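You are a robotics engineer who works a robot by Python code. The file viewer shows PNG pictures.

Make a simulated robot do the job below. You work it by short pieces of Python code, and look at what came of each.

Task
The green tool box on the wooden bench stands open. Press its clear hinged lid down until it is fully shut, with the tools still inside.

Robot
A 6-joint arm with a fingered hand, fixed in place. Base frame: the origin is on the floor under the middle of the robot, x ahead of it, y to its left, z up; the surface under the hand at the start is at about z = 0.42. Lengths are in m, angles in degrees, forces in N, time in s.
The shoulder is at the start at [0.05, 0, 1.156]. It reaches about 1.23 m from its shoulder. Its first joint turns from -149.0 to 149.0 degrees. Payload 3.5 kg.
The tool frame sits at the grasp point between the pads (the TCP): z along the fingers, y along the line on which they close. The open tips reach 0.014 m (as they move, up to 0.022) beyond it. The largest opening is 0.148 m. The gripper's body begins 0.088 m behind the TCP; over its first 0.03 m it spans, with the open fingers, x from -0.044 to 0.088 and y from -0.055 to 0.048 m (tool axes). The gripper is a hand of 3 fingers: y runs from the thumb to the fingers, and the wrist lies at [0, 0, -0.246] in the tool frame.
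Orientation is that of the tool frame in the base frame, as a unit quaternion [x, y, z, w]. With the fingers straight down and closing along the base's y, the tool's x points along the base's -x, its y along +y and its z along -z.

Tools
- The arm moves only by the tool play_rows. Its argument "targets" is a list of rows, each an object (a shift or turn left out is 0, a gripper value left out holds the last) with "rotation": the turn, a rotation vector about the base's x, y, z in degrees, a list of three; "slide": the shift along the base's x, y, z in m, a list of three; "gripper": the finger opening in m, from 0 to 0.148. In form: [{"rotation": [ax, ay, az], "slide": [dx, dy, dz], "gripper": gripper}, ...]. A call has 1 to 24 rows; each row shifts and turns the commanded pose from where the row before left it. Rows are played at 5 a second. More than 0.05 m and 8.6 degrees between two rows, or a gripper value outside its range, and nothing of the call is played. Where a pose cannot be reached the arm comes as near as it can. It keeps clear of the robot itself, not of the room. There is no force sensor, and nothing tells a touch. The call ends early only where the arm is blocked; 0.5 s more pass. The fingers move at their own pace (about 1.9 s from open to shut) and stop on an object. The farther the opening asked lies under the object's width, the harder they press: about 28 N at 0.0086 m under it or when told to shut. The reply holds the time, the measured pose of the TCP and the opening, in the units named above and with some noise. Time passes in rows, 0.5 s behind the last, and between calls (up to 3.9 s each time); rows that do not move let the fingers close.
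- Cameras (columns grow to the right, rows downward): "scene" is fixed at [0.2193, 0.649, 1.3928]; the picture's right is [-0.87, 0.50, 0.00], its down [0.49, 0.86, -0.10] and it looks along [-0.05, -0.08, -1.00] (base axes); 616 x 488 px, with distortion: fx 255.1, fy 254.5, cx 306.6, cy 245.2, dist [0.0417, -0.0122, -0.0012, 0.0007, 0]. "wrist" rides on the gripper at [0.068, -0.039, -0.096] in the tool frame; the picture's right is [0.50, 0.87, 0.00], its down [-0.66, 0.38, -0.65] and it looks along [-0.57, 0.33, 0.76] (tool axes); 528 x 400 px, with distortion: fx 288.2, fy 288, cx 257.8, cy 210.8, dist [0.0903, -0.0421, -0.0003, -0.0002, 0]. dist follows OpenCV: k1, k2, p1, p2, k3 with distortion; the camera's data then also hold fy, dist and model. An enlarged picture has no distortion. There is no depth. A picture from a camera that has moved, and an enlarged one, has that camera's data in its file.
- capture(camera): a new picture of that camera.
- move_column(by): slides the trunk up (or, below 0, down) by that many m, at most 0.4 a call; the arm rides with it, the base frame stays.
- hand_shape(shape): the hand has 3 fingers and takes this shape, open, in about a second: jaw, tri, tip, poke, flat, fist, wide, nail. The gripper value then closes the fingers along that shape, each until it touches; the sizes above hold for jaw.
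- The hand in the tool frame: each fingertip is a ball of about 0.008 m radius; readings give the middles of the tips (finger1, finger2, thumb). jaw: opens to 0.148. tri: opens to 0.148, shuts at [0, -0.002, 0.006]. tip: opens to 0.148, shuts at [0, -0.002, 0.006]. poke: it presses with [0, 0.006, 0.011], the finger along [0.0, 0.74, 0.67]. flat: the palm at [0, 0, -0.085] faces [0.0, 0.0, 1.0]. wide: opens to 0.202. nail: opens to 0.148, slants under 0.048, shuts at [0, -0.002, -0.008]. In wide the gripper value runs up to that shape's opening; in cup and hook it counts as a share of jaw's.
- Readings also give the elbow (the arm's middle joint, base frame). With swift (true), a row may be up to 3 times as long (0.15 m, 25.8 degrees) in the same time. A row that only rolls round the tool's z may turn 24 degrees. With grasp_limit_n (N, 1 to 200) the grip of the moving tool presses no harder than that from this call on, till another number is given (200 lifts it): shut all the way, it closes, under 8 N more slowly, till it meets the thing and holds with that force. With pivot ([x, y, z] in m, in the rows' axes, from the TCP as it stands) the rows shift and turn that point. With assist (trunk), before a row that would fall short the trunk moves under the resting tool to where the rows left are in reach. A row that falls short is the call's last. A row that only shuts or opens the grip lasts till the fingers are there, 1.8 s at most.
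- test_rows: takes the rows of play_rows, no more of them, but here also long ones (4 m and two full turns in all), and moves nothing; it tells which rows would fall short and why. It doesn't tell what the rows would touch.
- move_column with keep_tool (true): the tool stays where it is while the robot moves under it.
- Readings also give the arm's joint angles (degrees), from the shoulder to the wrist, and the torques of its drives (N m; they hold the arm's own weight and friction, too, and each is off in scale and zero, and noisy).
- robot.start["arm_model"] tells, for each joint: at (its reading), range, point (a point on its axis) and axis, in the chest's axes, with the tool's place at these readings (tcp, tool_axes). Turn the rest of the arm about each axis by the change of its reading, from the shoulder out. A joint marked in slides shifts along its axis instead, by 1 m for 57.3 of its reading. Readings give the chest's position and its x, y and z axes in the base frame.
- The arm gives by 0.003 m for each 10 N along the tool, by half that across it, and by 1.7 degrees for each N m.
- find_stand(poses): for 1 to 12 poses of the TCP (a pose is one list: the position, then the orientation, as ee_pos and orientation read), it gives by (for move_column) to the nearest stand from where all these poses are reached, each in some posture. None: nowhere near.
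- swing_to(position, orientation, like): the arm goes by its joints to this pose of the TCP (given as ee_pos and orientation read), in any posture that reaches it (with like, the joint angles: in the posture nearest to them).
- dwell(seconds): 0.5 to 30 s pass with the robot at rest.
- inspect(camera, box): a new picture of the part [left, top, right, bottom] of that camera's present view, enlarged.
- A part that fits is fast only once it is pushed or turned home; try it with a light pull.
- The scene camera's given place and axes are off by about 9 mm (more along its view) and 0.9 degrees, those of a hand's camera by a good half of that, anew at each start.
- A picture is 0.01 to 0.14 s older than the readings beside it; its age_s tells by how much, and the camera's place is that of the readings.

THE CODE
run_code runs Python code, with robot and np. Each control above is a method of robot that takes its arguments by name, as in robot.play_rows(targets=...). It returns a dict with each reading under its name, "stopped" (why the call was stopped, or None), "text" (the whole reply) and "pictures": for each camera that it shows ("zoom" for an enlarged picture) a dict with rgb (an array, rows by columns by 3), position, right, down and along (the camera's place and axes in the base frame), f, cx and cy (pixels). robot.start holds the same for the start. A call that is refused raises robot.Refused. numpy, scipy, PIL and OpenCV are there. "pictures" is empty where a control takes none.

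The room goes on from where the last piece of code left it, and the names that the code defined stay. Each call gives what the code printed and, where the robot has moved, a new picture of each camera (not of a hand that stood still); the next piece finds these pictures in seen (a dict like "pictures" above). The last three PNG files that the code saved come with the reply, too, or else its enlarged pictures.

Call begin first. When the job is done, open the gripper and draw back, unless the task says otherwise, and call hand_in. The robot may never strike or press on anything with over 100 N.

Request:
begin()

```text
The code runs in /workdir/runs/start0.
time: 0.0
ee_pos: [-0.0767, 0.5878, 0.9098]
orientation: [0.0, 1.0, 0.0, 0.0]
opening: 0.1479
shape: jaw
fingertips: [[0.0707, 0.04, 0.006], [-0.0701, 0.0399, 0.0064], [0.0008, -0.0818, 0.0055]]
joint angles: [-102.2, 0.0, 4.6, 4.6, 0.0, -90.0, 12.2]
joint torques: [-0.06, -0.01, -0.05, -0.14, 0.03, -0.01, 0.01]
elbow: [-0.0552, 0.4864, 1.1564]
trunk travel left (down, up): [-0.671, 0.299]
chest position: [-0.0, 0.0003, 1.1546]
chest axes: [[1.0, -0.0002, 0.0001], [0.0002, 1.0, -0.0001], [-0.0001, 0.0001, 1.0]]
at 0 s; pictures: scene, wrist
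```

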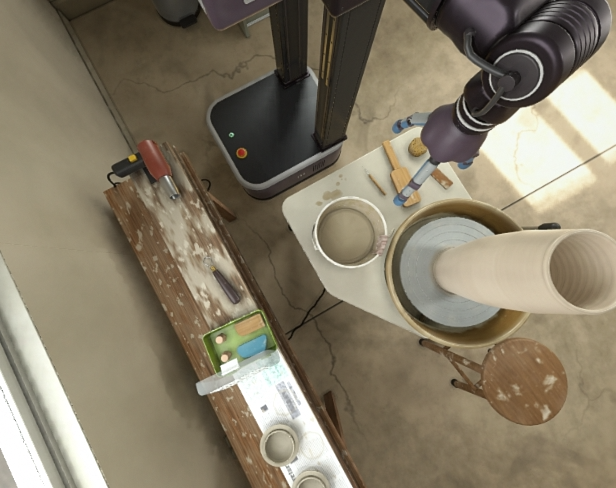

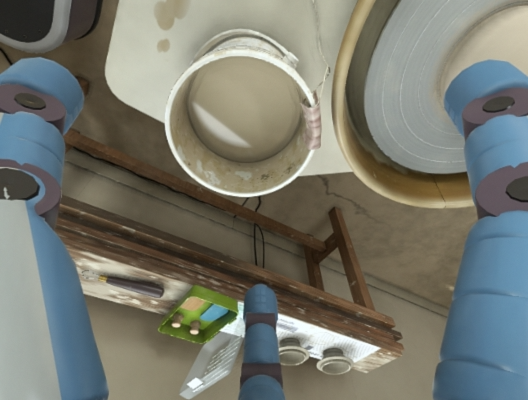

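```python
print({k:v for k,v in robot.start.items() if k not in('pictures','text')})
for k,p in robot.start['pictures'].items():
    print(k,{a:b for a,b in p.items() if a!='rgb'})
r=robot.inspect(camera='scene',box=[180,290,300,410])
print({a:b for a,b in r['pictures']['zoom'].items() if a!='rgb'})
r2=robot.inspect(camera='wrist',box=[140,270,290,400])
print({a:b for a,b in r2['pictures']['zoom'].items() if a!='rgb'})
```

```text
{'stopped': None, 'time': 0.0, 'ee_pos': [-0.0767, 0.5878, 0.9098], 'orientation': [0.0, 1.0, 0.0, 0.0], 'opening': 0.1479, 'shape': 'jaw', 'fingertips': [[0.0707, 0.04, 0.006], [-0.0701, 0.0399, 0.0064], [0.0008, -0.0818, 0.0055]], 'joint angles': [-102.2, 0.0, 4.6, 4.6, 0.0, -90.0, 12.2], 'joint torques': [-0.06, -0.01, -0.05, -0.14, 0.03, -0.01, 0.01], 'elbow': [-0.0552, 0.4864, 1.1564], 'trunk travel left (down, up)': [-0.671, 0.299], 'chest position': [-0.0, 0.0003, 1.1546], 'chest axes': [[1.0, -0.0002, 0.0001], [0.0002, 1.0, -0.0001], [-0.0001, 0.0001, 1.0]], 'arm_model': {'at': [-102.17, 0.0, 4.62, 4.62, -0.01, -90.0, 12.18], 'range': [[-147.0, 147.0], [0.0, 0.0], [0.0, 16.0], [0.0, 16.0], [-164.0, 164.0], [-115.0, 115.0], [-172.0, 172.0]], 'point': [[0.0501, -0.0002, -0.1099], [0.0501, -0.0002, 0.0001], [-0.0344, 0.3914, 0.0001], [-0.0556, 0.4897, 0.0002], [-0.0556, 0.4897, 0.0002], [-0.0766, 0.5874, 0.0002], [-0.0766, 0.5875, -0.0648]], 'axis': [[-0.0001, 0.0001, -1.0], [0.0, 0.0, 0.0], [-0.2108, 0.9775, 0.0002], [-0.2108, 0.9775, 0.0002], [-0.2108, 0.9775, 0.0002], [0.9775, 0.2108, 0.0001], [0.0001, 0.0003, -1.0]], 'slides': [False, False, True, True, False, False, False], 'tcp': [-0.0766, 0.5875, -0.2455], 'tool_axes': [[-1.0, 0.0002, -0.0001], [0.0002, 1.0, 0.0003], [0.0001, 0.0003, -1.0]]}}
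scene {'position': array([0.2193, 0.649 , 1.3928]), 'right': array([-0.868 ,  0.4966,  0.    ]), 'down': array([ 0.4943,  0.8639, -0.0963]), 'along': array([-0.0478, -0.0836, -0.9954]), 'f': 255.1, 'cx': 306.6, 'cy': 245.2, 'fy': 254.5, 'dist': array([ 0.0417, -0.0122, -0.0012,  0.0007,  0.    ]), 'model': 'radial', 'age_s': 0.123}
wrist {'position': array([-0.1455,  0.5488,  1.0044]), 'right': array([-4.990e-01,  8.666e-01, -2.000e-04]), 'down': array([0.6564, 0.3781, 0.6527]), 'along': array([ 0.5658,  0.3256, -0.7575]), 'f': 288.2, 'cx': 257.8, 'cy': 210.8, 'fy': 288.0, 'dist': array([ 0.0903, -0.0421, -0.0003, -0.0002,  0.    ]), 'model': 'radial', 'age_s': 0.12}
{'position': array([0.2193, 0.649 , 1.3928]), 'right': array([-0.868 ,  0.4966,  0.    ]), 'down': array([ 0.4943,  0.8639, -0.0963]), 'along': array([-0.0478, -0.0836, -0.9954]), 'f': 1049.5, 'cx': 579.6, 'cy': -183.5, 'age_s': 0.123}
{'position': array([-0.1455,  0.5488,  1.0044]), 'right': array([-4.990e-01,  8.666e-01, -2.000e-04]), 'down': array([0.6564, 0.3781, 0.6527]), 'along': array([ 0.5658,  0.3256, -0.7575]), 'f': 916.4, 'cx': 397.1, 'cy': -185.5, 'age_s': 0.12}
at 0 s; pictures: 002_zoom.png, 003_zoom.png
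```

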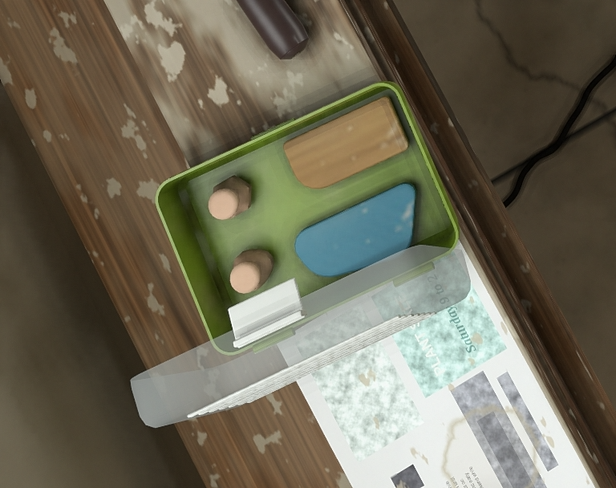

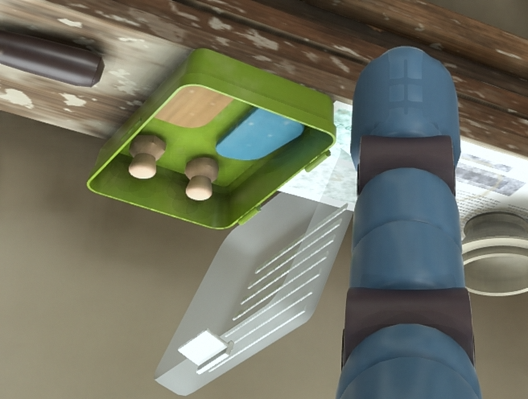

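```python
import cv2
from PIL import Image
from scipy.spatial.transform import Rotation as R
def ray(p,u,v):
    if 'dist' in p and p.get('dist') is not None:
        K=np.array([[p['f'],0,p['cx']],[0,p.get('fy',p['f']),p['cy']],[0,0,1]])
        x,y=cv2.undistortPoints(np.array([[[u,v]]],float),K,np.array(p['dist'])).ravel()
    else:
        x,y=(u-p['cx'])/p['f'],(v-p['cy'])/p['f']
    d=np.array(p['along'])+x*np.array(p['right'])+y*np.array(p['down'])
    return np.array(p['position']),d/np.linalg.norm(d)
def tri(*obs):
    A=np.zeros((3,3));b=np.zeros(3);rs=[]
    for p,u,v in obs:
        o,d=ray(p,u,v);M=np.eye(3)-np.outer(d,d);A+=M;b+=M@o;rs.append((o,d))
    X=np.linalg.solve(A,b)
    return X.round(4),[round(float(np.linalg.norm(np.cross(X-o,d))),4) for o,d in rs]
def atz(p,u,v,z):
    o,d=ray(p,u,v);return (o+d*(z-o[2])/d[2]).round(4)
def proj(p,X):
    X=np.array(X,float)-p['position'];c=np.array([X@p['right'],X@p['down'],X@p['along']])
    if 'dist' in p and p.get('dist') is not None:
        K=np.array([[p['f'],0,p['cx']],[0,p.get('fy',p['f']),p['cy']],[0,0,1]])
        return cv2.projectPoints(c[None],np.zeros(3),np.zeros(3),K,np.array(p['dist']))[0].ravel()
    return np.array([p['cx']+p['f']*c[0]/c[2],p['cy']+p['f']*c[1]/c[2]])
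s0=r['pictures']['zoom'];w0=r2['pictures']['zoom']
print('A',tri((s0,158,187),(w0,87,186)))
print('D',tri((s0,224,355),(w0,225,229)))
print('C',tri((s0,459,243),(w0,335,135)))
print('knob1',tri((s0,224,203),(w0,143,168)))
print('knob2',tri((s0,245,277),(w0,199,189)))
print('latch',tri((s0,265,305),(w0,202,348)))
print('lidcorner',tri((s0,133,380),(w0,155,378)))
print('lidcorner',tri((s0,150,427),(w0,185,395)))
Image.fromarray(s0['rgb']).resize((1232,976),Image.LANCZOS).save('a.png')
Image.fromarray(w0['rgb']).resize((1056,800),Image.LANCZOS).save('b.png')
Image.fromarray(robot.start['pictures']['scene']['rgb']).resize((1232,976),Image.LANCZOS).save('c.png')
```

```text
A (array([0.5556, 0.6716, 0.6605]), [0.0072, 0.0072])
D (array([0.5673, 0.79  , 0.6609]), [0.0072, 0.0072])
C (array([0.3965, 0.8035, 0.6593]), [0.0056, 0.0056])
knob1 (array([0.5255, 0.7035, 0.6513]), [0.0071, 0.0071])
knob2 (array([0.5363, 0.7536, 0.6503]), [0.0068, 0.0068])
latch (array([0.477 , 0.755 , 0.7821]), [0.0067, 0.0067])
lidcorner (array([0.5634, 0.7543, 0.7758]), [0.0061, 0.0061])
lidcorner (array([0.5631, 0.779 , 0.7826]), [0.005, 0.005])
at 0 s; pictures: a.png, b.png, c.png
```

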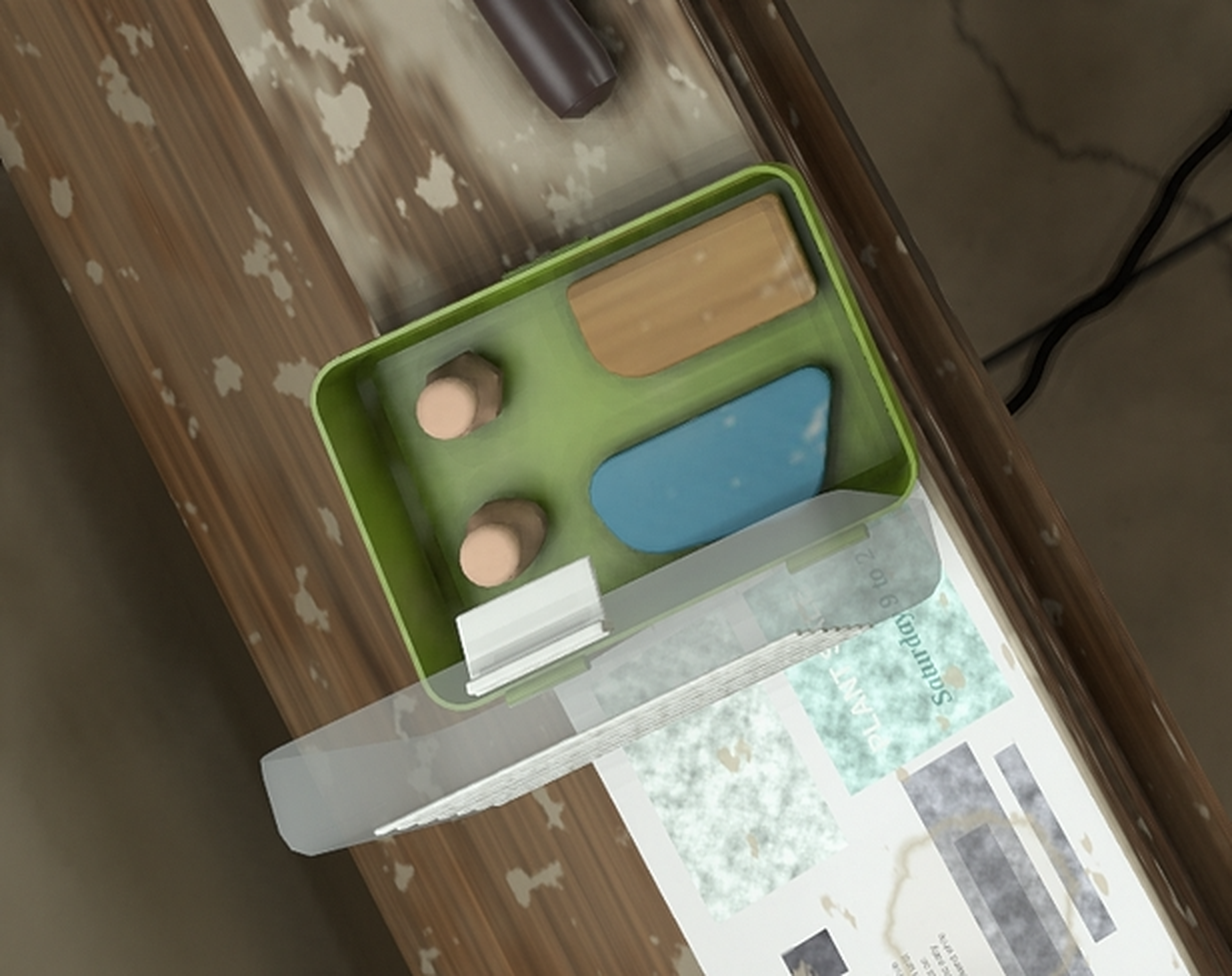

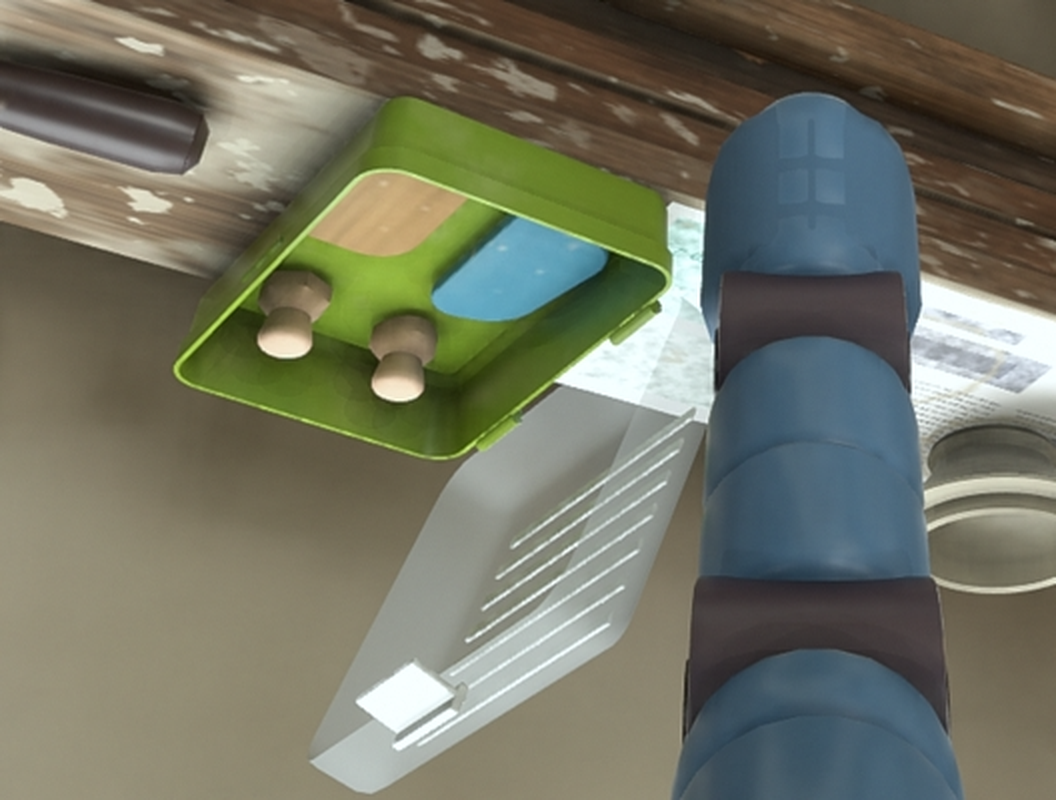

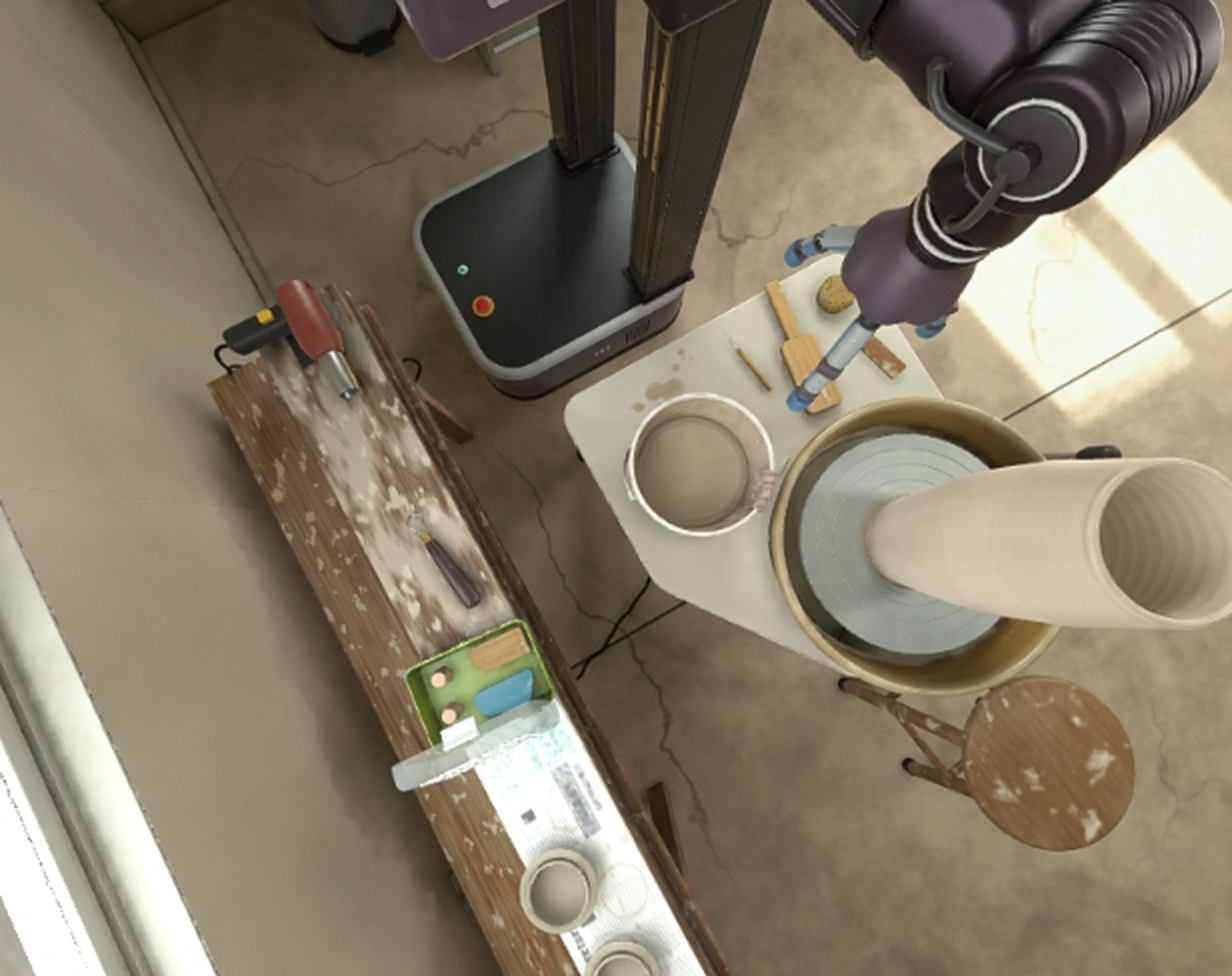

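```python
sc=robot.start['pictures']['scene']
print('wall',atz(sc,130,140,0),atz(sc,70,20,0))
print('vase base',atz(sc,452,268,0.52),'top',[atz(sc,588,272,z) for z in (0.9,1.0)])
cmdP=np.array(robot.start['ee_pos']);cmdR=R.from_quat(robot.start['orientation'])
last=robot.start
def show(r):
    print({k:r[k] for k in ('time','stopped','ee_pos','orientation','opening','joint angles','joint torques','chest position') if k in r})
def mkrows(P,Rt=None,step=0.03,astep=6,P0=None,R0=None):
    P0=cmdP if P0 is None else P0;R0=cmdR if R0 is None else R0
    Rt=R0 if Rt is None else Rt
    d=np.array(P)-P0;rv=(Rt*R0.inv()).as_rotvec(degrees=True)
    n=max(1,int(np.ceil(np.linalg.norm(d)/step-1e-9)),int(np.ceil(np.linalg.norm(rv)/astep-1e-9)))
    return [{'slide':(d/n).tolist(),'rotation':(rv/n).tolist()} for _ in range(n)]
def play(rows,**k):
    global cmdP,cmdR,last
    for i in range(0,len(rows),24):
        ch=rows[i:i+24]
        last=robot.play_rows(targets=ch,**k)
        for w in ch:
            cmdP=cmdP+np.array(w.get('slide',[0,0,0]));cmdR=R.from_rotvec(w.get('rotation',[0,0,0]),degrees=True)*cmdR
        if last['stopped']:
            print('STOPPED',last['text']);cmdP=np.array(last['ee_pos']);cmdR=R.from_quat(last['orientation']);break
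    return last
def go(P,Rt=None,step=0.03,astep=6,**k):
    r=play(mkrows(P,Rt,step,astep),**k);show(r);return r
print(robot.test_rows(targets=mkrows([0.28,0.60,0.91]))['text'])
r=go([0.28,0.60,0.91])
print(r['text'])
```

```text
wall [ 0.7162 -0.4715  0.    ] [ 0.6903 -1.2801  0.    ]
vase base [-0.2086  0.8859  0.52  ] top [array([-0.2331,  0.9115,  0.9   ]), array([-0.1413,  0.8582,  1.    ])]
every row is in reach
fingertips at the last pose, as now bent (base frame): [[0.209, 0.641, 0.904], [0.351, 0.641, 0.904], [0.28, 0.518, 0.904]]
{'time': 3.2, 'stopped': None, 'ee_pos': [0.2792, 0.5994, 0.9105], 'orientation': [0.0, 1.0, 0.0, 0.0], 'opening': 0.1479, 'joint angles': [-68.9, 0.0, 5.8, 5.8, 0.0, -90.0, -21.1], 'joint torques': [-0.53, -0.03, -0.22, -0.17, -0.09, 0.03, 0.05], 'chest position': [0.0001, 0.0003, 1.1546]}
time: 3.2
ee_pos: [0.2792, 0.5994, 0.9105]
orientation: [0.0, 1.0, 0.0, 0.0]
opening: 0.1479
shape: jaw
fingertips: [[0.0707, 0.04, 0.006], [-0.0701, 0.0399, 0.0064], [0.0008, -0.0818, 0.0055]]
joint angles: [-68.9, 0.0, 5.8, 5.8, 0.0, -90.0, -21.1]
joint torques: [-0.53, -0.03, -0.22, -0.17, -0.09, 0.03, 0.05]
elbow: [0.2482, 0.507, 1.1566]
joints allow a turn about the tool's z of: [190.0, -150.0]
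trunk travel left (down, up): [-0.671, 0.299]
chest position: [0.0001, 0.0003, 1.1546]
chest axes: [[1.0, 0.0, 0.0], [0.0, 1.0, -0.0002], [0.0, 0.0002, 1.0]]
at 3 s; pictures: scene, wrist
```

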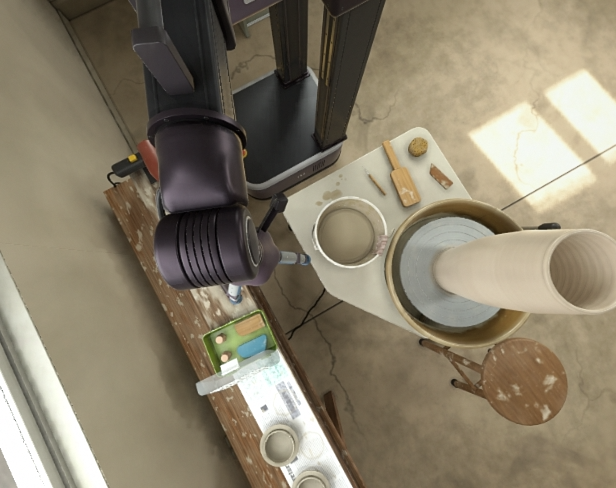

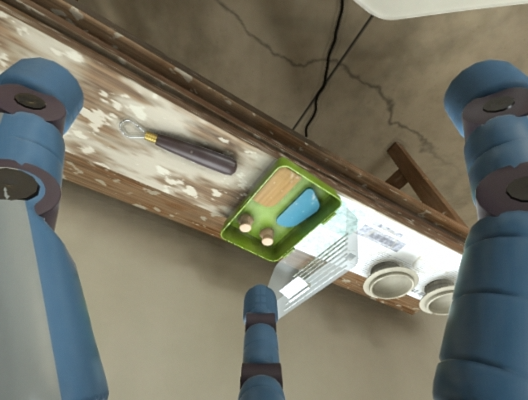

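```python
def zoom(cam,box,name=None,scale=2):
    p=robot.inspect(camera=cam,box=[int(b) for b in box])['pictures']['zoom']
    if name: 
        h,w=p['rgb'].shape[:2]
        Image.fromarray(p['rgb']).resize((w*scale,h*scale),Image.LANCZOS).save(name)
    return p
w1=zoom('wrist',[195,145,385,325],'a.png')
r=go([0.38,0.74,0.89])
w2f=robot.capture(camera='wrist')['pictures']['wrist']
print(proj(w2f,[0.48,0.74,0.70]))
```

```text
{'time': 4.0, 'stopped': None, 'ee_pos': [0.2966, 0.6225, 0.9106], 'orientation': [0.0, 1.0, -0.001, 0.0], 'opening': 0.1479, 'joint angles': [-68.4, 0.0, 6.6, 6.6, 0.0, -90.1, -21.6], 'joint torques': [-0.36, 0.02, 0.05, 0.04, -0.05, 0.07, 0.02], 'chest position': [-0.0, 0.0002, 1.1546]}
[264.87319709 227.52880934]
at 4 s; pictures: scene, wrist, a.png
```

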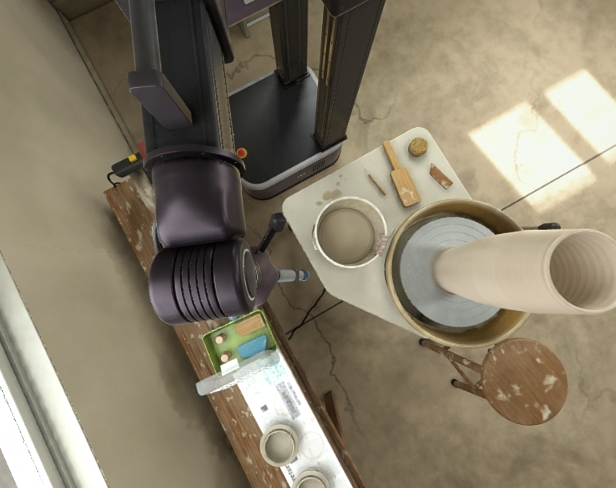

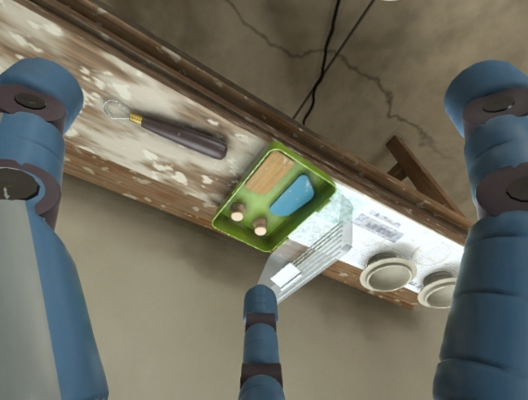

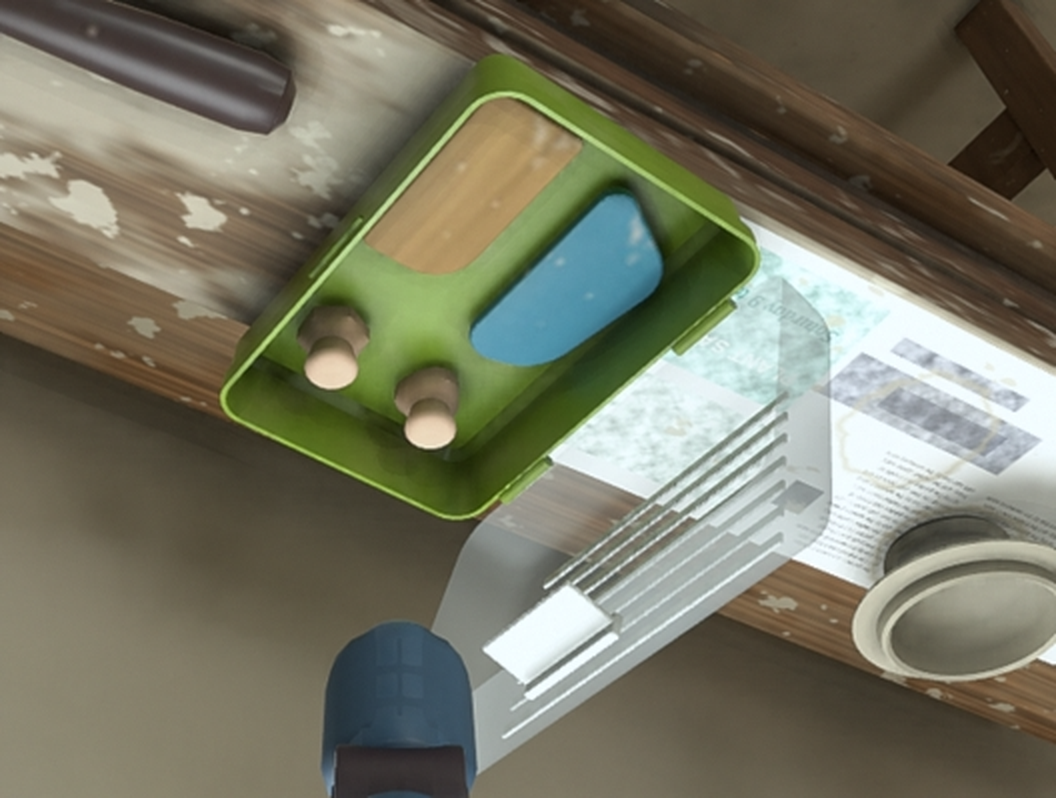

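```python
print(r['text'])
print(robot.test_rows(targets=[{'slide':[0,0,-0.01]}]*5)['text'])
print(robot.test_rows(targets=[{'slide':[0,0,0.01]}]*5)['text'])
print(robot.test_rows(targets=[{'slide':[0.02,0.02,0.0]}]*5)['text'])
print(robot.test_rows(targets=[{'rotation':[5,0,0.0]}]*5)['text'])
```

```text
time: 4.0
ee_pos: [0.2966, 0.6225, 0.9106]
orientation: [0.0, 1.0, -0.001, 0.0]
opening: 0.1479
shape: jaw
fingertips: [[0.0707, 0.04, 0.006], [-0.0701, 0.0399, 0.0064], [0.0008, -0.0818, 0.0055]]
joint angles: [-68.4, 0.0, 6.6, 6.6, 0.0, -90.1, -21.6]
joint torques: [-0.36, 0.02, 0.05, 0.04, -0.05, 0.07, 0.02]
elbow: [0.2616, 0.5318, 1.1546]
out of reach, approached as far as the arm can: row 2 (row 2: the arm can't take that pose from this posture; short by 0.03 m and 0.0 degrees)
joints allow a turn about the tool's z of: [190.0, -150.0]
trunk travel left (down, up): [-0.671, 0.299]
chest position: [-0.0, 0.0002, 1.1546]
chest axes: [[1.0, 0.0, 0.0001], [0.0, 1.0, 0.0], [-0.0001, 0.0, 1.0]]
would fall short: row 1, 2, 3, 4, 5 (row 1: the arm can't take that pose from this posture; short by 0.01 m and 0.0 degrees; the last pose is in reach with the trunk moved by -0.05 m; with assist the robot looks for a place from which the rows are in reach)
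fingertips at the last pose, as now bent (base frame): [[0.225, 0.663, 0.853], [0.367, 0.663, 0.853], [0.296, 0.54, 0.853]]
would fall short: row 1, 2, 3, 4, 5 (row 1: the arm can't take that pose from this posture; short by 0.01 m and 0.0 degrees; the last pose is in reach with the trunk moved by 0.05 m; with assist the robot looks for a place from which the rows are in reach)
fingertips at the last pose, as now bent (base frame): [[0.225, 0.663, 0.953], [0.367, 0.663, 0.953], [0.296, 0.54, 0.953]]
every row is in reach
fingertips at the last pose, as now bent (base frame): [[0.325, 0.763, 0.903], [0.467, 0.763, 0.903], [0.396, 0.64, 0.903]]
would fall short: row 5 (row 5: the arm can't take that pose from this posture; short by 0.001 m and 4.0 degrees; no clear posture reaches the last pose from here; with assist the robot looks for a place from which the rows are in reach)
fingertips at the last pose, as now bent (base frame): [[0.225, 0.662, 0.921], [0.367, 0.662, 0.921], [0.296, 0.551, 0.869]]
at 4 s; pictures: scene, wrist
```

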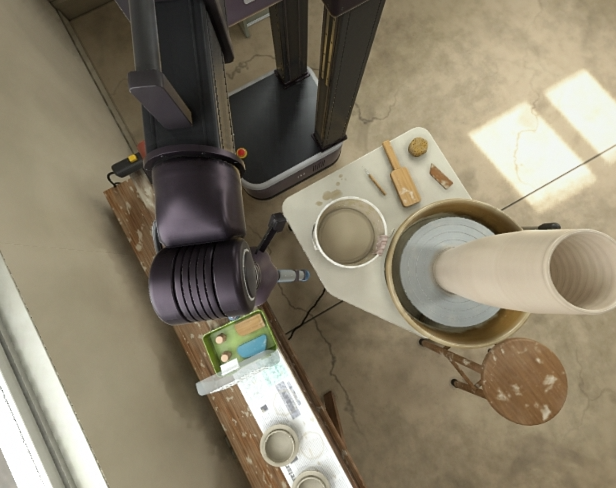

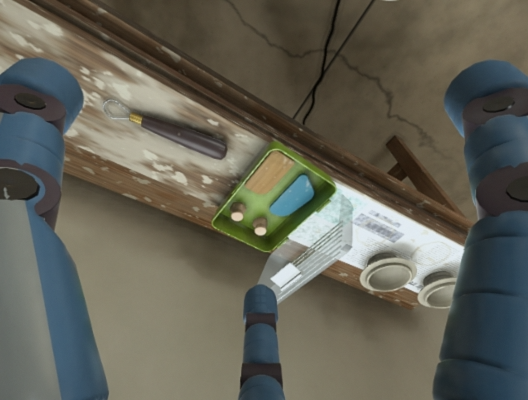

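```python
def sync(r):
    global cmdP,cmdR,last
    last=r;cmdP=np.array(r['ee_pos']);cmdR=R.from_quat(r['orientation'])
def play(rows,**k):
    global cmdP,cmdR,last
    for i in range(0,len(rows),24):
        ch=rows[i:i+24]
        last=robot.play_rows(targets=ch,**k)
        for w in ch:
            cmdP=cmdP+np.array(w.get('slide',[0,0,0]));cmdR=R.from_rotvec(w.get('rotation',[0,0,0]),degrees=True)*cmdR
        if last['stopped'] or 'out of reach' in last['text']:
            print('STOPPED/SHORT',last['text']);sync(last);break
    return last
def col(by):
    global cmdP,last
    last=robot.move_column(by=by);cmdP=cmdP+[0,0,by];show(last)
    if last['stopped']:print(last['text']);sync(last)
    return last
def goxy(x,y,Rt=None,**k): return go([x,y,cmdP[2]],Rt,**k)
sync(r);cmdR=R.from_quat([0,1,0,0])
r=goxy(0.33,0.76)
w2f=robot.capture(camera='wrist')['pictures']['wrist']
c=proj(w2f,[0.48,0.75,0.71]);print(c)
w2=zoom('wrist',[c[0]-110,c[1]-90,c[0]+110,c[1]+90],'a.png')
```

```text
{'time': 5.7, 'stopped': None, 'ee_pos': [0.3292, 0.757, 0.9094], 'orientation': [0.0, 1.0, -0.001, 0.0], 'opening': 0.1479, 'joint angles': [-69.8, 0.0, 10.6, 10.6, 0.0, -90.0, -20.2], 'joint torques': [-0.11, -0.02, -0.02, -0.06, 0.02, 0.08, -0.01], 'chest position': [-0.0, 0.0003, 1.1546]}
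[190.38903125 180.62039174]
at 6 s; pictures: scene, wrist, a.png
```

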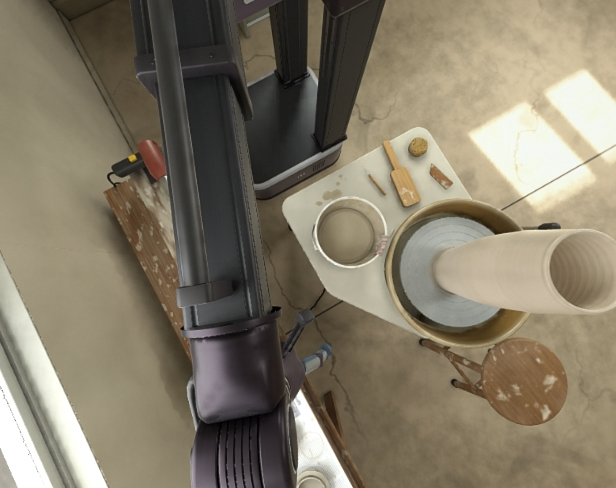

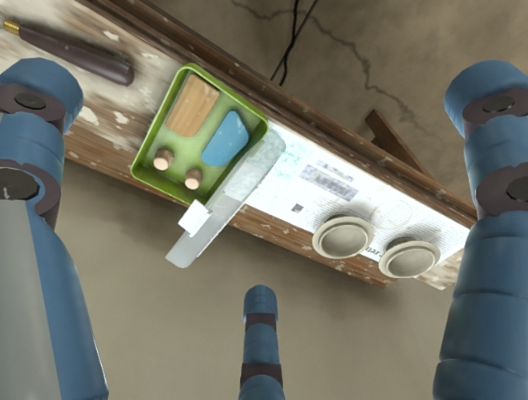

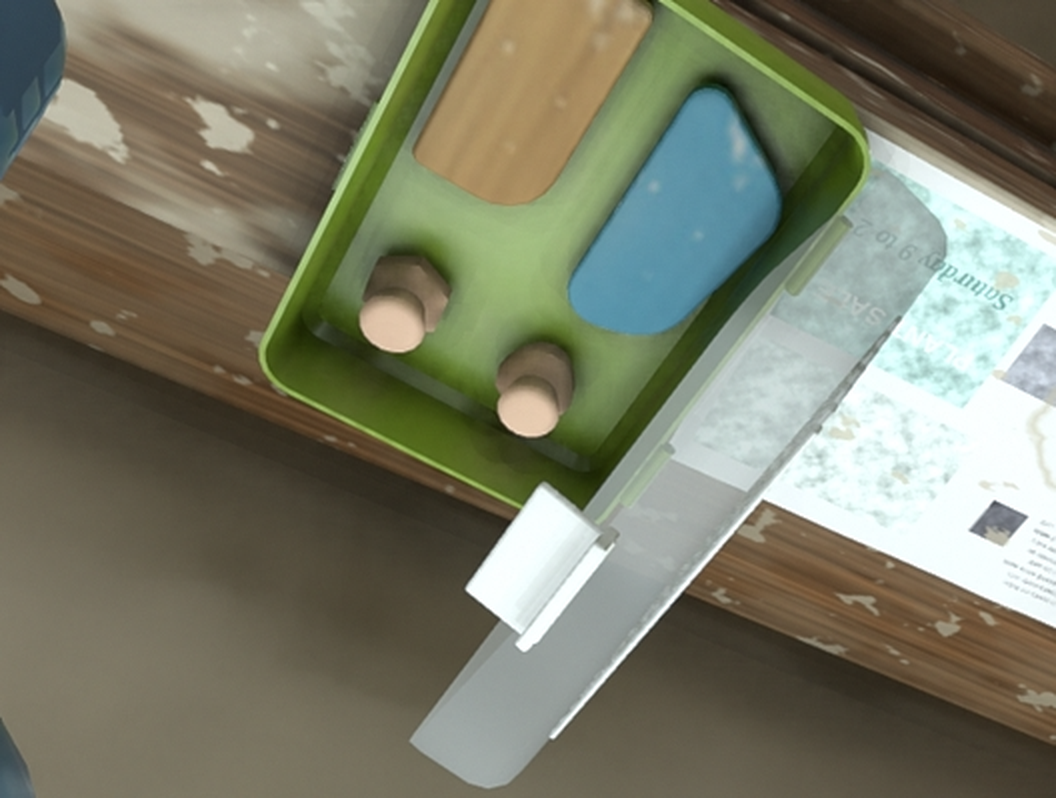

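```python
def t2(*o): return tri(*[(p,(u-0.5)/2,(v-0.5)/2) for p,u,v in o])
print('k1',t2((w0,286,338),(w1,331,366),(w2,392,320)))
print('k2',t2((w0,398,381),(w1,430,424),(w2,527,406)))
print('latch far tip',t2((w0,357,700),(w1,483,650),(w2,467,590)))
print('latch near tip',t2((w0,413,661),(w1,568,585),(w2,543,483)))
print('latch far top',t2((w0,398,748),(w1,527,697),(w2,523,650)))
print('h1a',t2((w0,660,305),(w1,731,303),(w2,846,220)))
print('h1b',t2((w0,615,343),(w1,678,350),(w2,793,291)))
print('h2a',t2((w0,518,415),(w1,548,463),(w2,668,450)))
print('h2b',t2((w0,481,448),(w1,505,500),(w2,628,503)))
print('A',t2((w0,176,372),(w1,223,402),(w2,263,360)))
print('C',t2((w0,670,275),(w1,758,255),(w2,867,155)))
print('lid',t2((w0,309,758),(w2,411,741)))
r=goxy(0.36,0.88)
w3f=robot.capture(camera='wrist')['pictures']['wrist']
c=proj(w3f,[0.48,0.77,0.71]);print(c)
w3=zoom('wrist',[max(0,c[0]-110),max(0,c[1]-120),max(0,c[0]-110)+260,max(0,c[1]-120)+240],'a.png')
```

```text
k1 (array([0.5128, 0.7087, 0.657 ]), [0.001, 0.001, 0.0016])
k2 (array([0.5213, 0.7571, 0.6576]), [0.001, 0.0004, 0.0013])
latch far tip (array([0.4859, 0.7507, 0.7819]), [0.0012, 0.0009, 0.0016])
latch near tip (array([0.4464, 0.754 , 0.7822]), [0.0012, 0.001, 0.0016])
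latch far top (array([0.4875, 0.7671, 0.7923]), [0.0011, 0.0007, 0.0018])
h1a (array([0.4088, 0.8122, 0.6652]), [0.0001, 0.0008, 0.0007])
h1b (array([0.4347, 0.8084, 0.6685]), [0.001, 0.0003, 0.0013])
h2a (array([0.5089, 0.8031, 0.6658]), [0.0012, 0.0012, 0.0012])
h2b (array([0.5337, 0.7994, 0.6689]), [0.0016, 0.0006, 0.0019])
A (array([0.5416, 0.6784, 0.6654]), [0.0016, 0.0016, 0.0022])
C (array([0.3884, 0.8065, 0.6651]), [0.0007, 0.0002, 0.0008])
lid (array([0.5468, 0.7567, 0.7804]), [0.0015, 0.0015])
{'time': 7.1, 'stopped': None, 'ee_pos': [0.3576, 0.8808, 0.9103], 'orientation': [0.0, 1.0, -0.001, 0.0], 'opening': 0.1479, 'joint angles': [-70.7, 0.0, 14.1, 14.1, 0.0, -90.1, -19.3], 'joint torques': [-0.36, -0.01, -0.4, -0.26, 0.02, 0.05, 0.02], 'chest position': [0.0001, 0.0004, 1.1546]}
[106.9423643 118.095008 ]
at 7 s; pictures: scene, wrist, a.png
```

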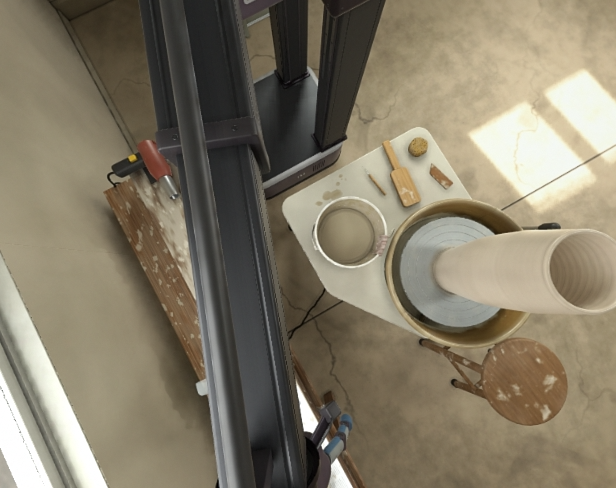

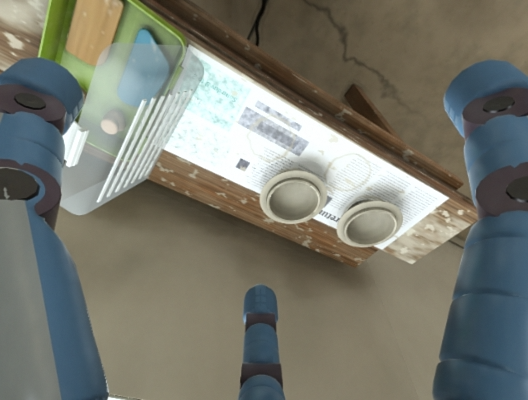

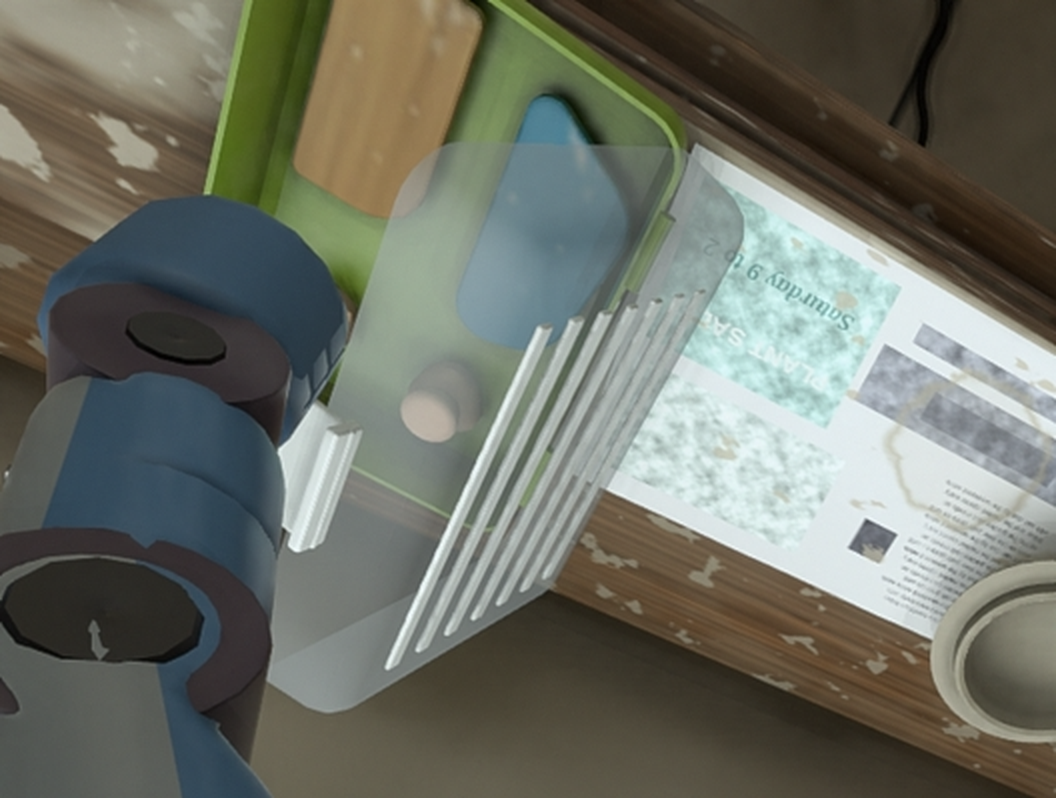

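```python
print('r1 far',t2((w0,421,742),(w1,505,736),(w2,553,737),(w3,391,667)))
print('r1 near',t2((w0,609,625),(w1,780,535),(w3,543,327)))
print('r7 far',t2((w0,513,546),(w1,547,586),(w3,548,577)))
print('r7 near',t2((w0,693,411),(w1,783,399),(w3,700,291)))
print('sq',t2((w1,802,497),(w2,997,522),(w3,872,540)))
print('k2',t2((w0,398,381),(w1,430,424),(w2,527,406),(w3,428,417)))
print('cup1',tri((w2f,344,236),(w3f,294,197)),'cup2',tri((w2f,409,259),(w3f,370,224)))
print('B',t2((w0,378,172),(w1,497,93)))
print('catch',t2((w1,361,219),(w2,375,105)),t2((w1,312,277),(w2,335,187)))
r=robot.hand_shape(shape='fist');print(r['text'])
```

```text
r1 far (array([0.5382, 0.7936, 0.7712]), [0.0023, 0.0009, 0.0013, 0.0021])
r1 near (array([0.4114, 0.8047, 0.7714]), [0.0027, 0.0015, 0.0022])
r7 far (array([0.5414, 0.8213, 0.6979]), [0.0026, 0.0003, 0.0026])
r7 near (array([0.4157, 0.8325, 0.6961]), [0.0016, 0.0009, 0.002])
sq (array([0.5006, 0.9355, 0.6337]), [0.001, 0.0019, 0.001])
k2 (array([0.5253, 0.759 , 0.6541]), [0.0022, 0.0002, 0.0019, 0.0018])
cup1 (array([0.4994, 1.0274, 0.6546]), [0.0013, 0.0013]) cup2 (array([0.4864, 1.17  , 0.6525]), [0.0, 0.0])
B (array([0.3782, 0.6934, 0.6663]), [0.0005, 0.0005])
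catch (array([0.4463, 0.6843, 0.6586]), [0.0004, 0.0004]) (array([0.4758, 0.6816, 0.6596]), [0.001, 0.001])
time: 8.7
ee_pos: [0.3576, 0.8803, 0.9104]
orientation: [0.0, 1.0, 0.0, 0.0]
opening: 0.0
shape: fist
fingertips: [[-0.0132, -0.0106, -0.0147], [0.014, -0.0231, -0.0329], [0.0001, 0.032, -0.0328]]
joint angles: [-70.7, 0.0, 14.1, 14.1, 0.0, -90.0, -19.3]
joint torques: [-0.27, 0.0, -0.04, 0.27, 0.0, -0.01, 0.0]
elbow: [0.3294, 0.7839, 1.159]
trunk travel left (down, up): [-0.671, 0.299]
chest position: [-0.0, 0.0003, 1.1546]
chest axes: [[1.0, 0.0, 0.0], [0.0, 1.0, -0.0002], [0.0, 0.0002, 1.0]]
at 9 s; pictures: scene, wrist
```

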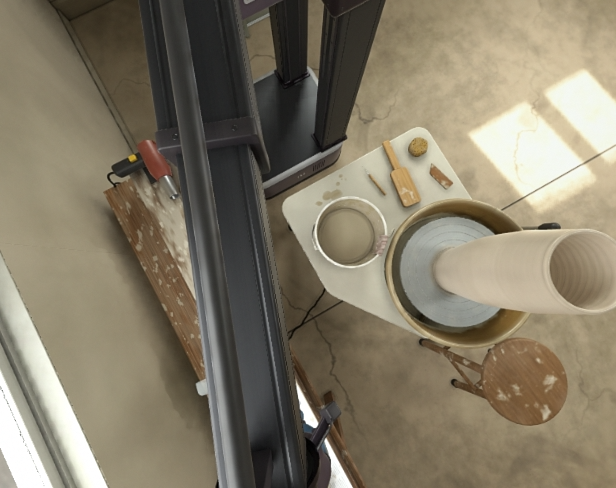

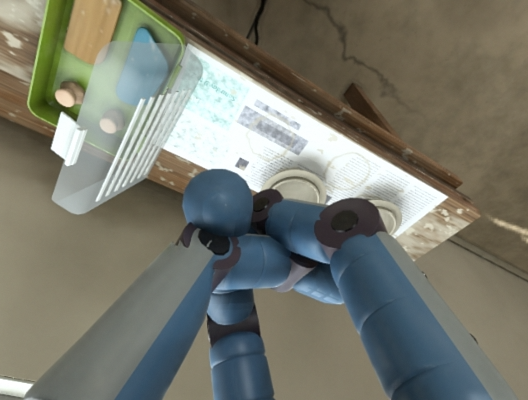

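```python
H=np.array([0.4715,0.806,0.667]);yaw=np.radians(-5)
ax=np.array([np.cos(yaw),np.sin(yaw),0]);fw=np.array([np.sin(yaw),-np.cos(yaw),0]);up=np.array([0,0,1.])
Rh=R.from_rotvec([0,0,yaw])*R.from_quat([0,1,0,0])
r=robot.hand_shape(shape='jaw')
r=play([{'gripper':0.0}]);print(r['text'])
P=H+fw*(-0.045)
r=goxy(P[0],P[1],Rh)
r=col(-0.08)
print(r['text'])
```

```text
time: 15.2
ee_pos: [0.3576, 0.8803, 0.9104]
orientation: [0.0, 1.0, 0.0, 0.0]
opening: 0.0
shape: jaw
fingertips: [[0.0069, 0.0037, 0.0073], [-0.0068, 0.0031, 0.0068], [-0.0009, -0.0084, 0.0074]]
joint angles: [-70.7, 0.0, 14.1, 14.1, 0.0, -90.0, -19.3]
joint torques: [-0.06, -0.03, 0.21, -0.19, 0.0, -0.02, 0.0]
elbow: [0.3294, 0.7839, 1.159]
joints allow a turn about the tool's z of: [190.0, -150.0]
trunk travel left (down, up): [-0.671, 0.299]
chest position: [-0.0, 0.0003, 1.1546]
chest axes: [[1.0, 0.0, 0.0001], [0.0, 1.0, -0.0002], [-0.0001, 0.0002, 1.0]]
{'time': 16.6, 'stopped': None, 'ee_pos': [0.474, 0.8512, 0.9105], 'orientation': [0.043, 0.999, 0.0, -0.002], 'opening': 0.0, 'joint angles': [-63.4, 0.0, 14.6, 14.6, 0.2, -90.1, -21.7], 'joint torques': [0.05, -0.02, 0.14, 0.16, -0.1, 0.04, -0.02], 'chest position': [-0.0001, 0.0004, 1.1546]}
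{'time': 17.9, 'stopped': None, 'ee_pos': [0.4741, 0.8513, 0.8297], 'orientation': [0.043, 0.999, 0.0, -0.001], 'opening': 0.0, 'joint angles': [-63.5, 0.0, 14.6, 14.6, 0.1, -90.0, -21.6], 'joint torques': [-0.16, 0.02, -0.35, -0.32, 0.0, -0.03, 0.0], 'chest position': [0.0001, -0.0002, 1.0743]}
time: 17.9
ee_pos: [0.4741, 0.8513, 0.8297]
orientation: [0.043, 0.999, 0.0, -0.001]
opening: 0.0
shape: jaw
fingertips: [[0.0053, 0.0025, 0.006], [-0.005, 0.0033, 0.0065], [-0.0007, -0.0048, 0.0052]]
joint angles: [-63.5, 0.0, 14.6, 14.6, 0.1, -90.0, -21.6]
joint torques: [-0.16, 0.02, -0.35, -0.32, 0.0, -0.03, 0.0]
elbow: [0.4314, 0.7613, 1.0751]
trunk travel left (down, up): [-0.591, 0.379]
chest position: [0.0001, -0.0002, 1.0743]
chest axes: [[1.0, 0.0, 0.0], [0.0, 1.0, -0.0004], [0.0, 0.0004, 1.0]]
at 18 s; pictures: scene, wrist
```

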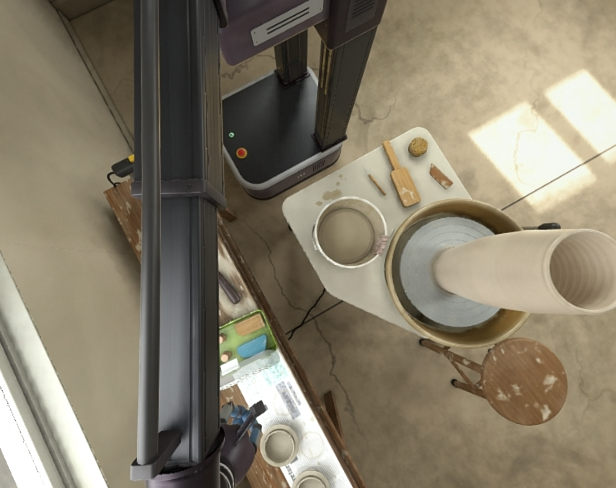

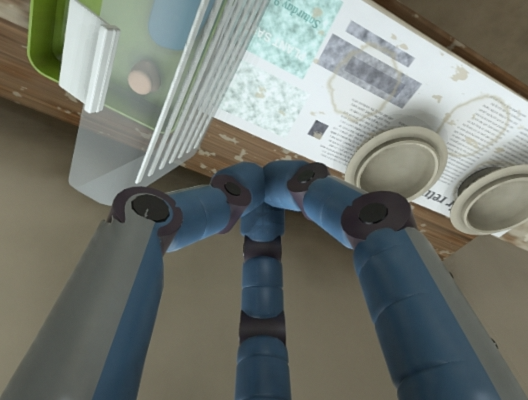

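```python
p=seen['wrist']
def totool(X): return cmdR.inv().apply(np.array(X)-np.array(last['ee_pos']))
for uv in [(228,187),(150,207)]:
    o,d=ray(p,*uv);o=totool(o);d=cmdR.inv().apply(d);print((o+d*(0.008-o[0])/d[0]).round(3))
r=col(-0.05)
sA=zoom('scene',[180,290,300,410],'a.png')
```

```text
[ 0.008 -0.018 -0.007]
[ 0.008 -0.04  -0.032]
{'time': 19.0, 'stopped': None, 'ee_pos': [0.475, 0.851, 0.7785], 'orientation': [0.043, 0.999, 0.0, 0.0], 'opening': 0.0, 'joint angles': [-63.4, 0.0, 14.6, 14.6, 0.0, -90.0, -21.7], 'joint torques': [0.12, -0.02, 0.05, 0.07, -0.01, -0.03, 0.0], 'chest position': [-0.0002, 0.0009, 1.0246]}
at 19 s; pictures: scene, wrist, a.png
```

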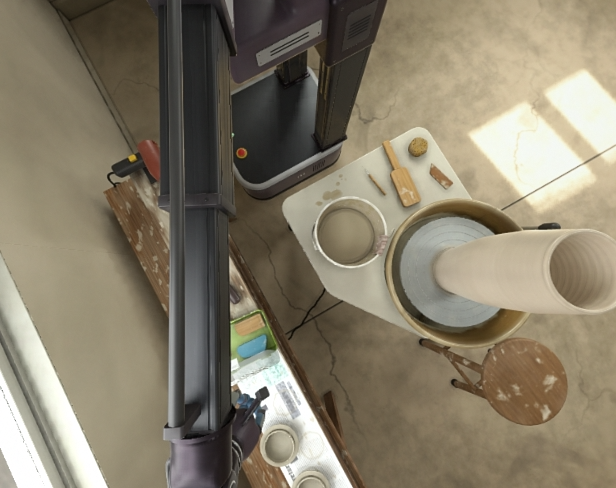

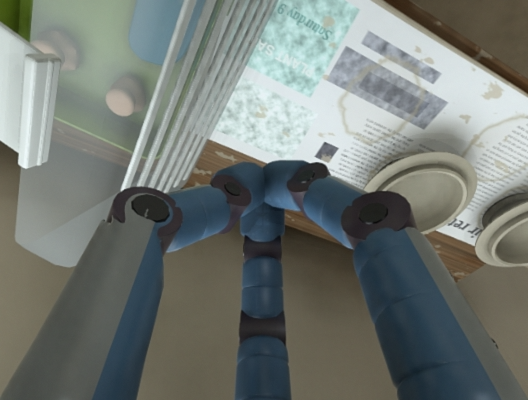

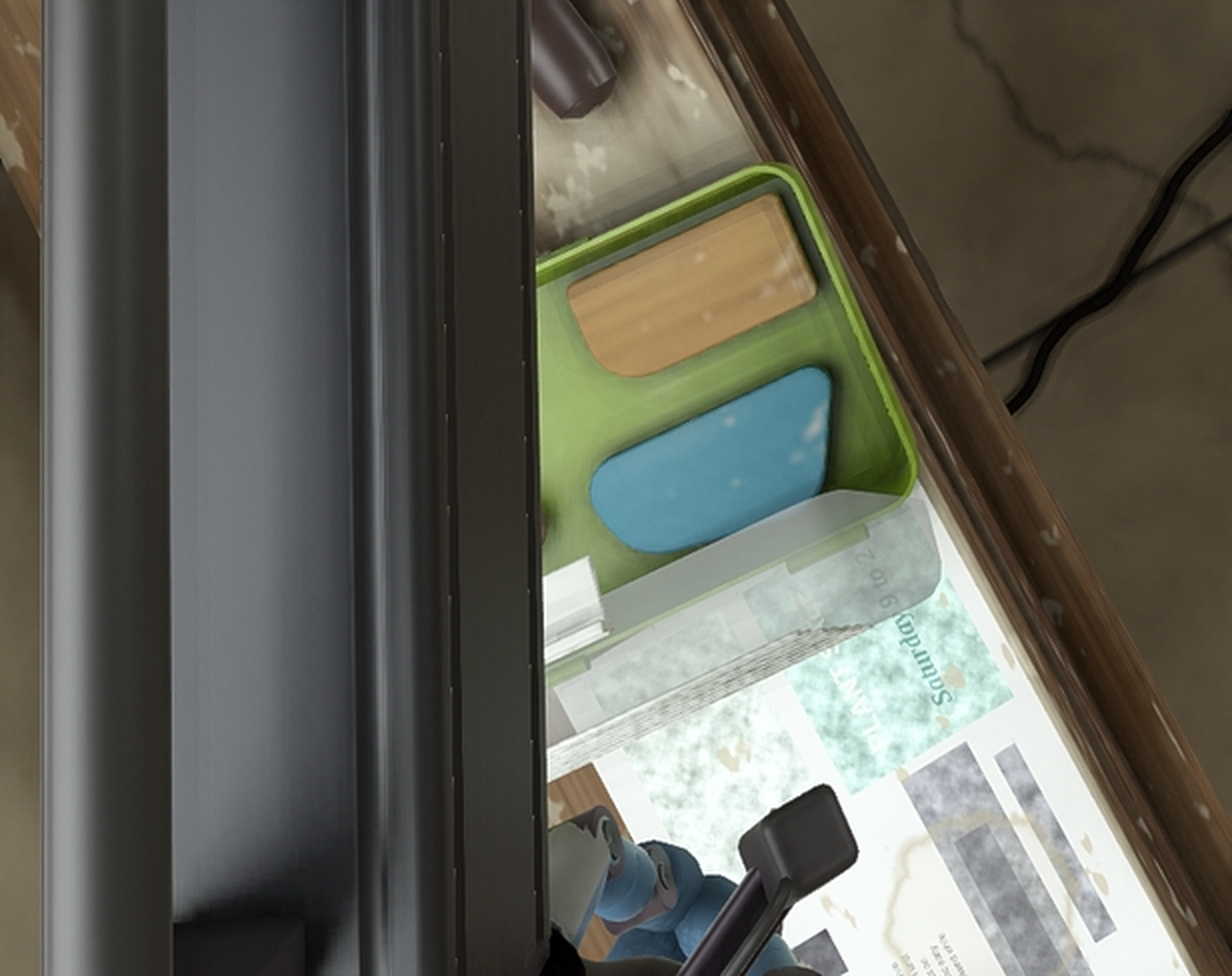

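```python
def fz():
    d=np.array(last['ee_pos'])-H;return round(d@ax,4),round(d@fw,4),round(d[2],4)
def gof(f,a=0.0,step=0.005):
    P=H+fw*f+ax*a;return goxy(P[0],P[1],step=step)
def goz(z): return col(H[2]+z-cmdP[2])
gof(0.012);print(fz())
sA=zoom('scene',[180,290,300,410],'a.png')
```

```text
{'time': 21.7, 'stopped': None, 'ee_pos': [0.4695, 0.7954, 0.7797], 'orientation': [0.043, 0.999, 0.0, -0.001], 'opening': 0.0, 'joint angles': [-62.1, 0.0, 13.2, 13.2, 0.1, -90.0, -22.9], 'joint torques': [0.31, -0.03, -0.32, -0.25, -0.02, -0.04, -0.02], 'chest position': [-0.0001, -0.0002, 1.026]}
(np.float64(-0.0011), np.float64(0.0107), np.float64(0.1127))
at 22 s; pictures: scene, wrist, a.png
```

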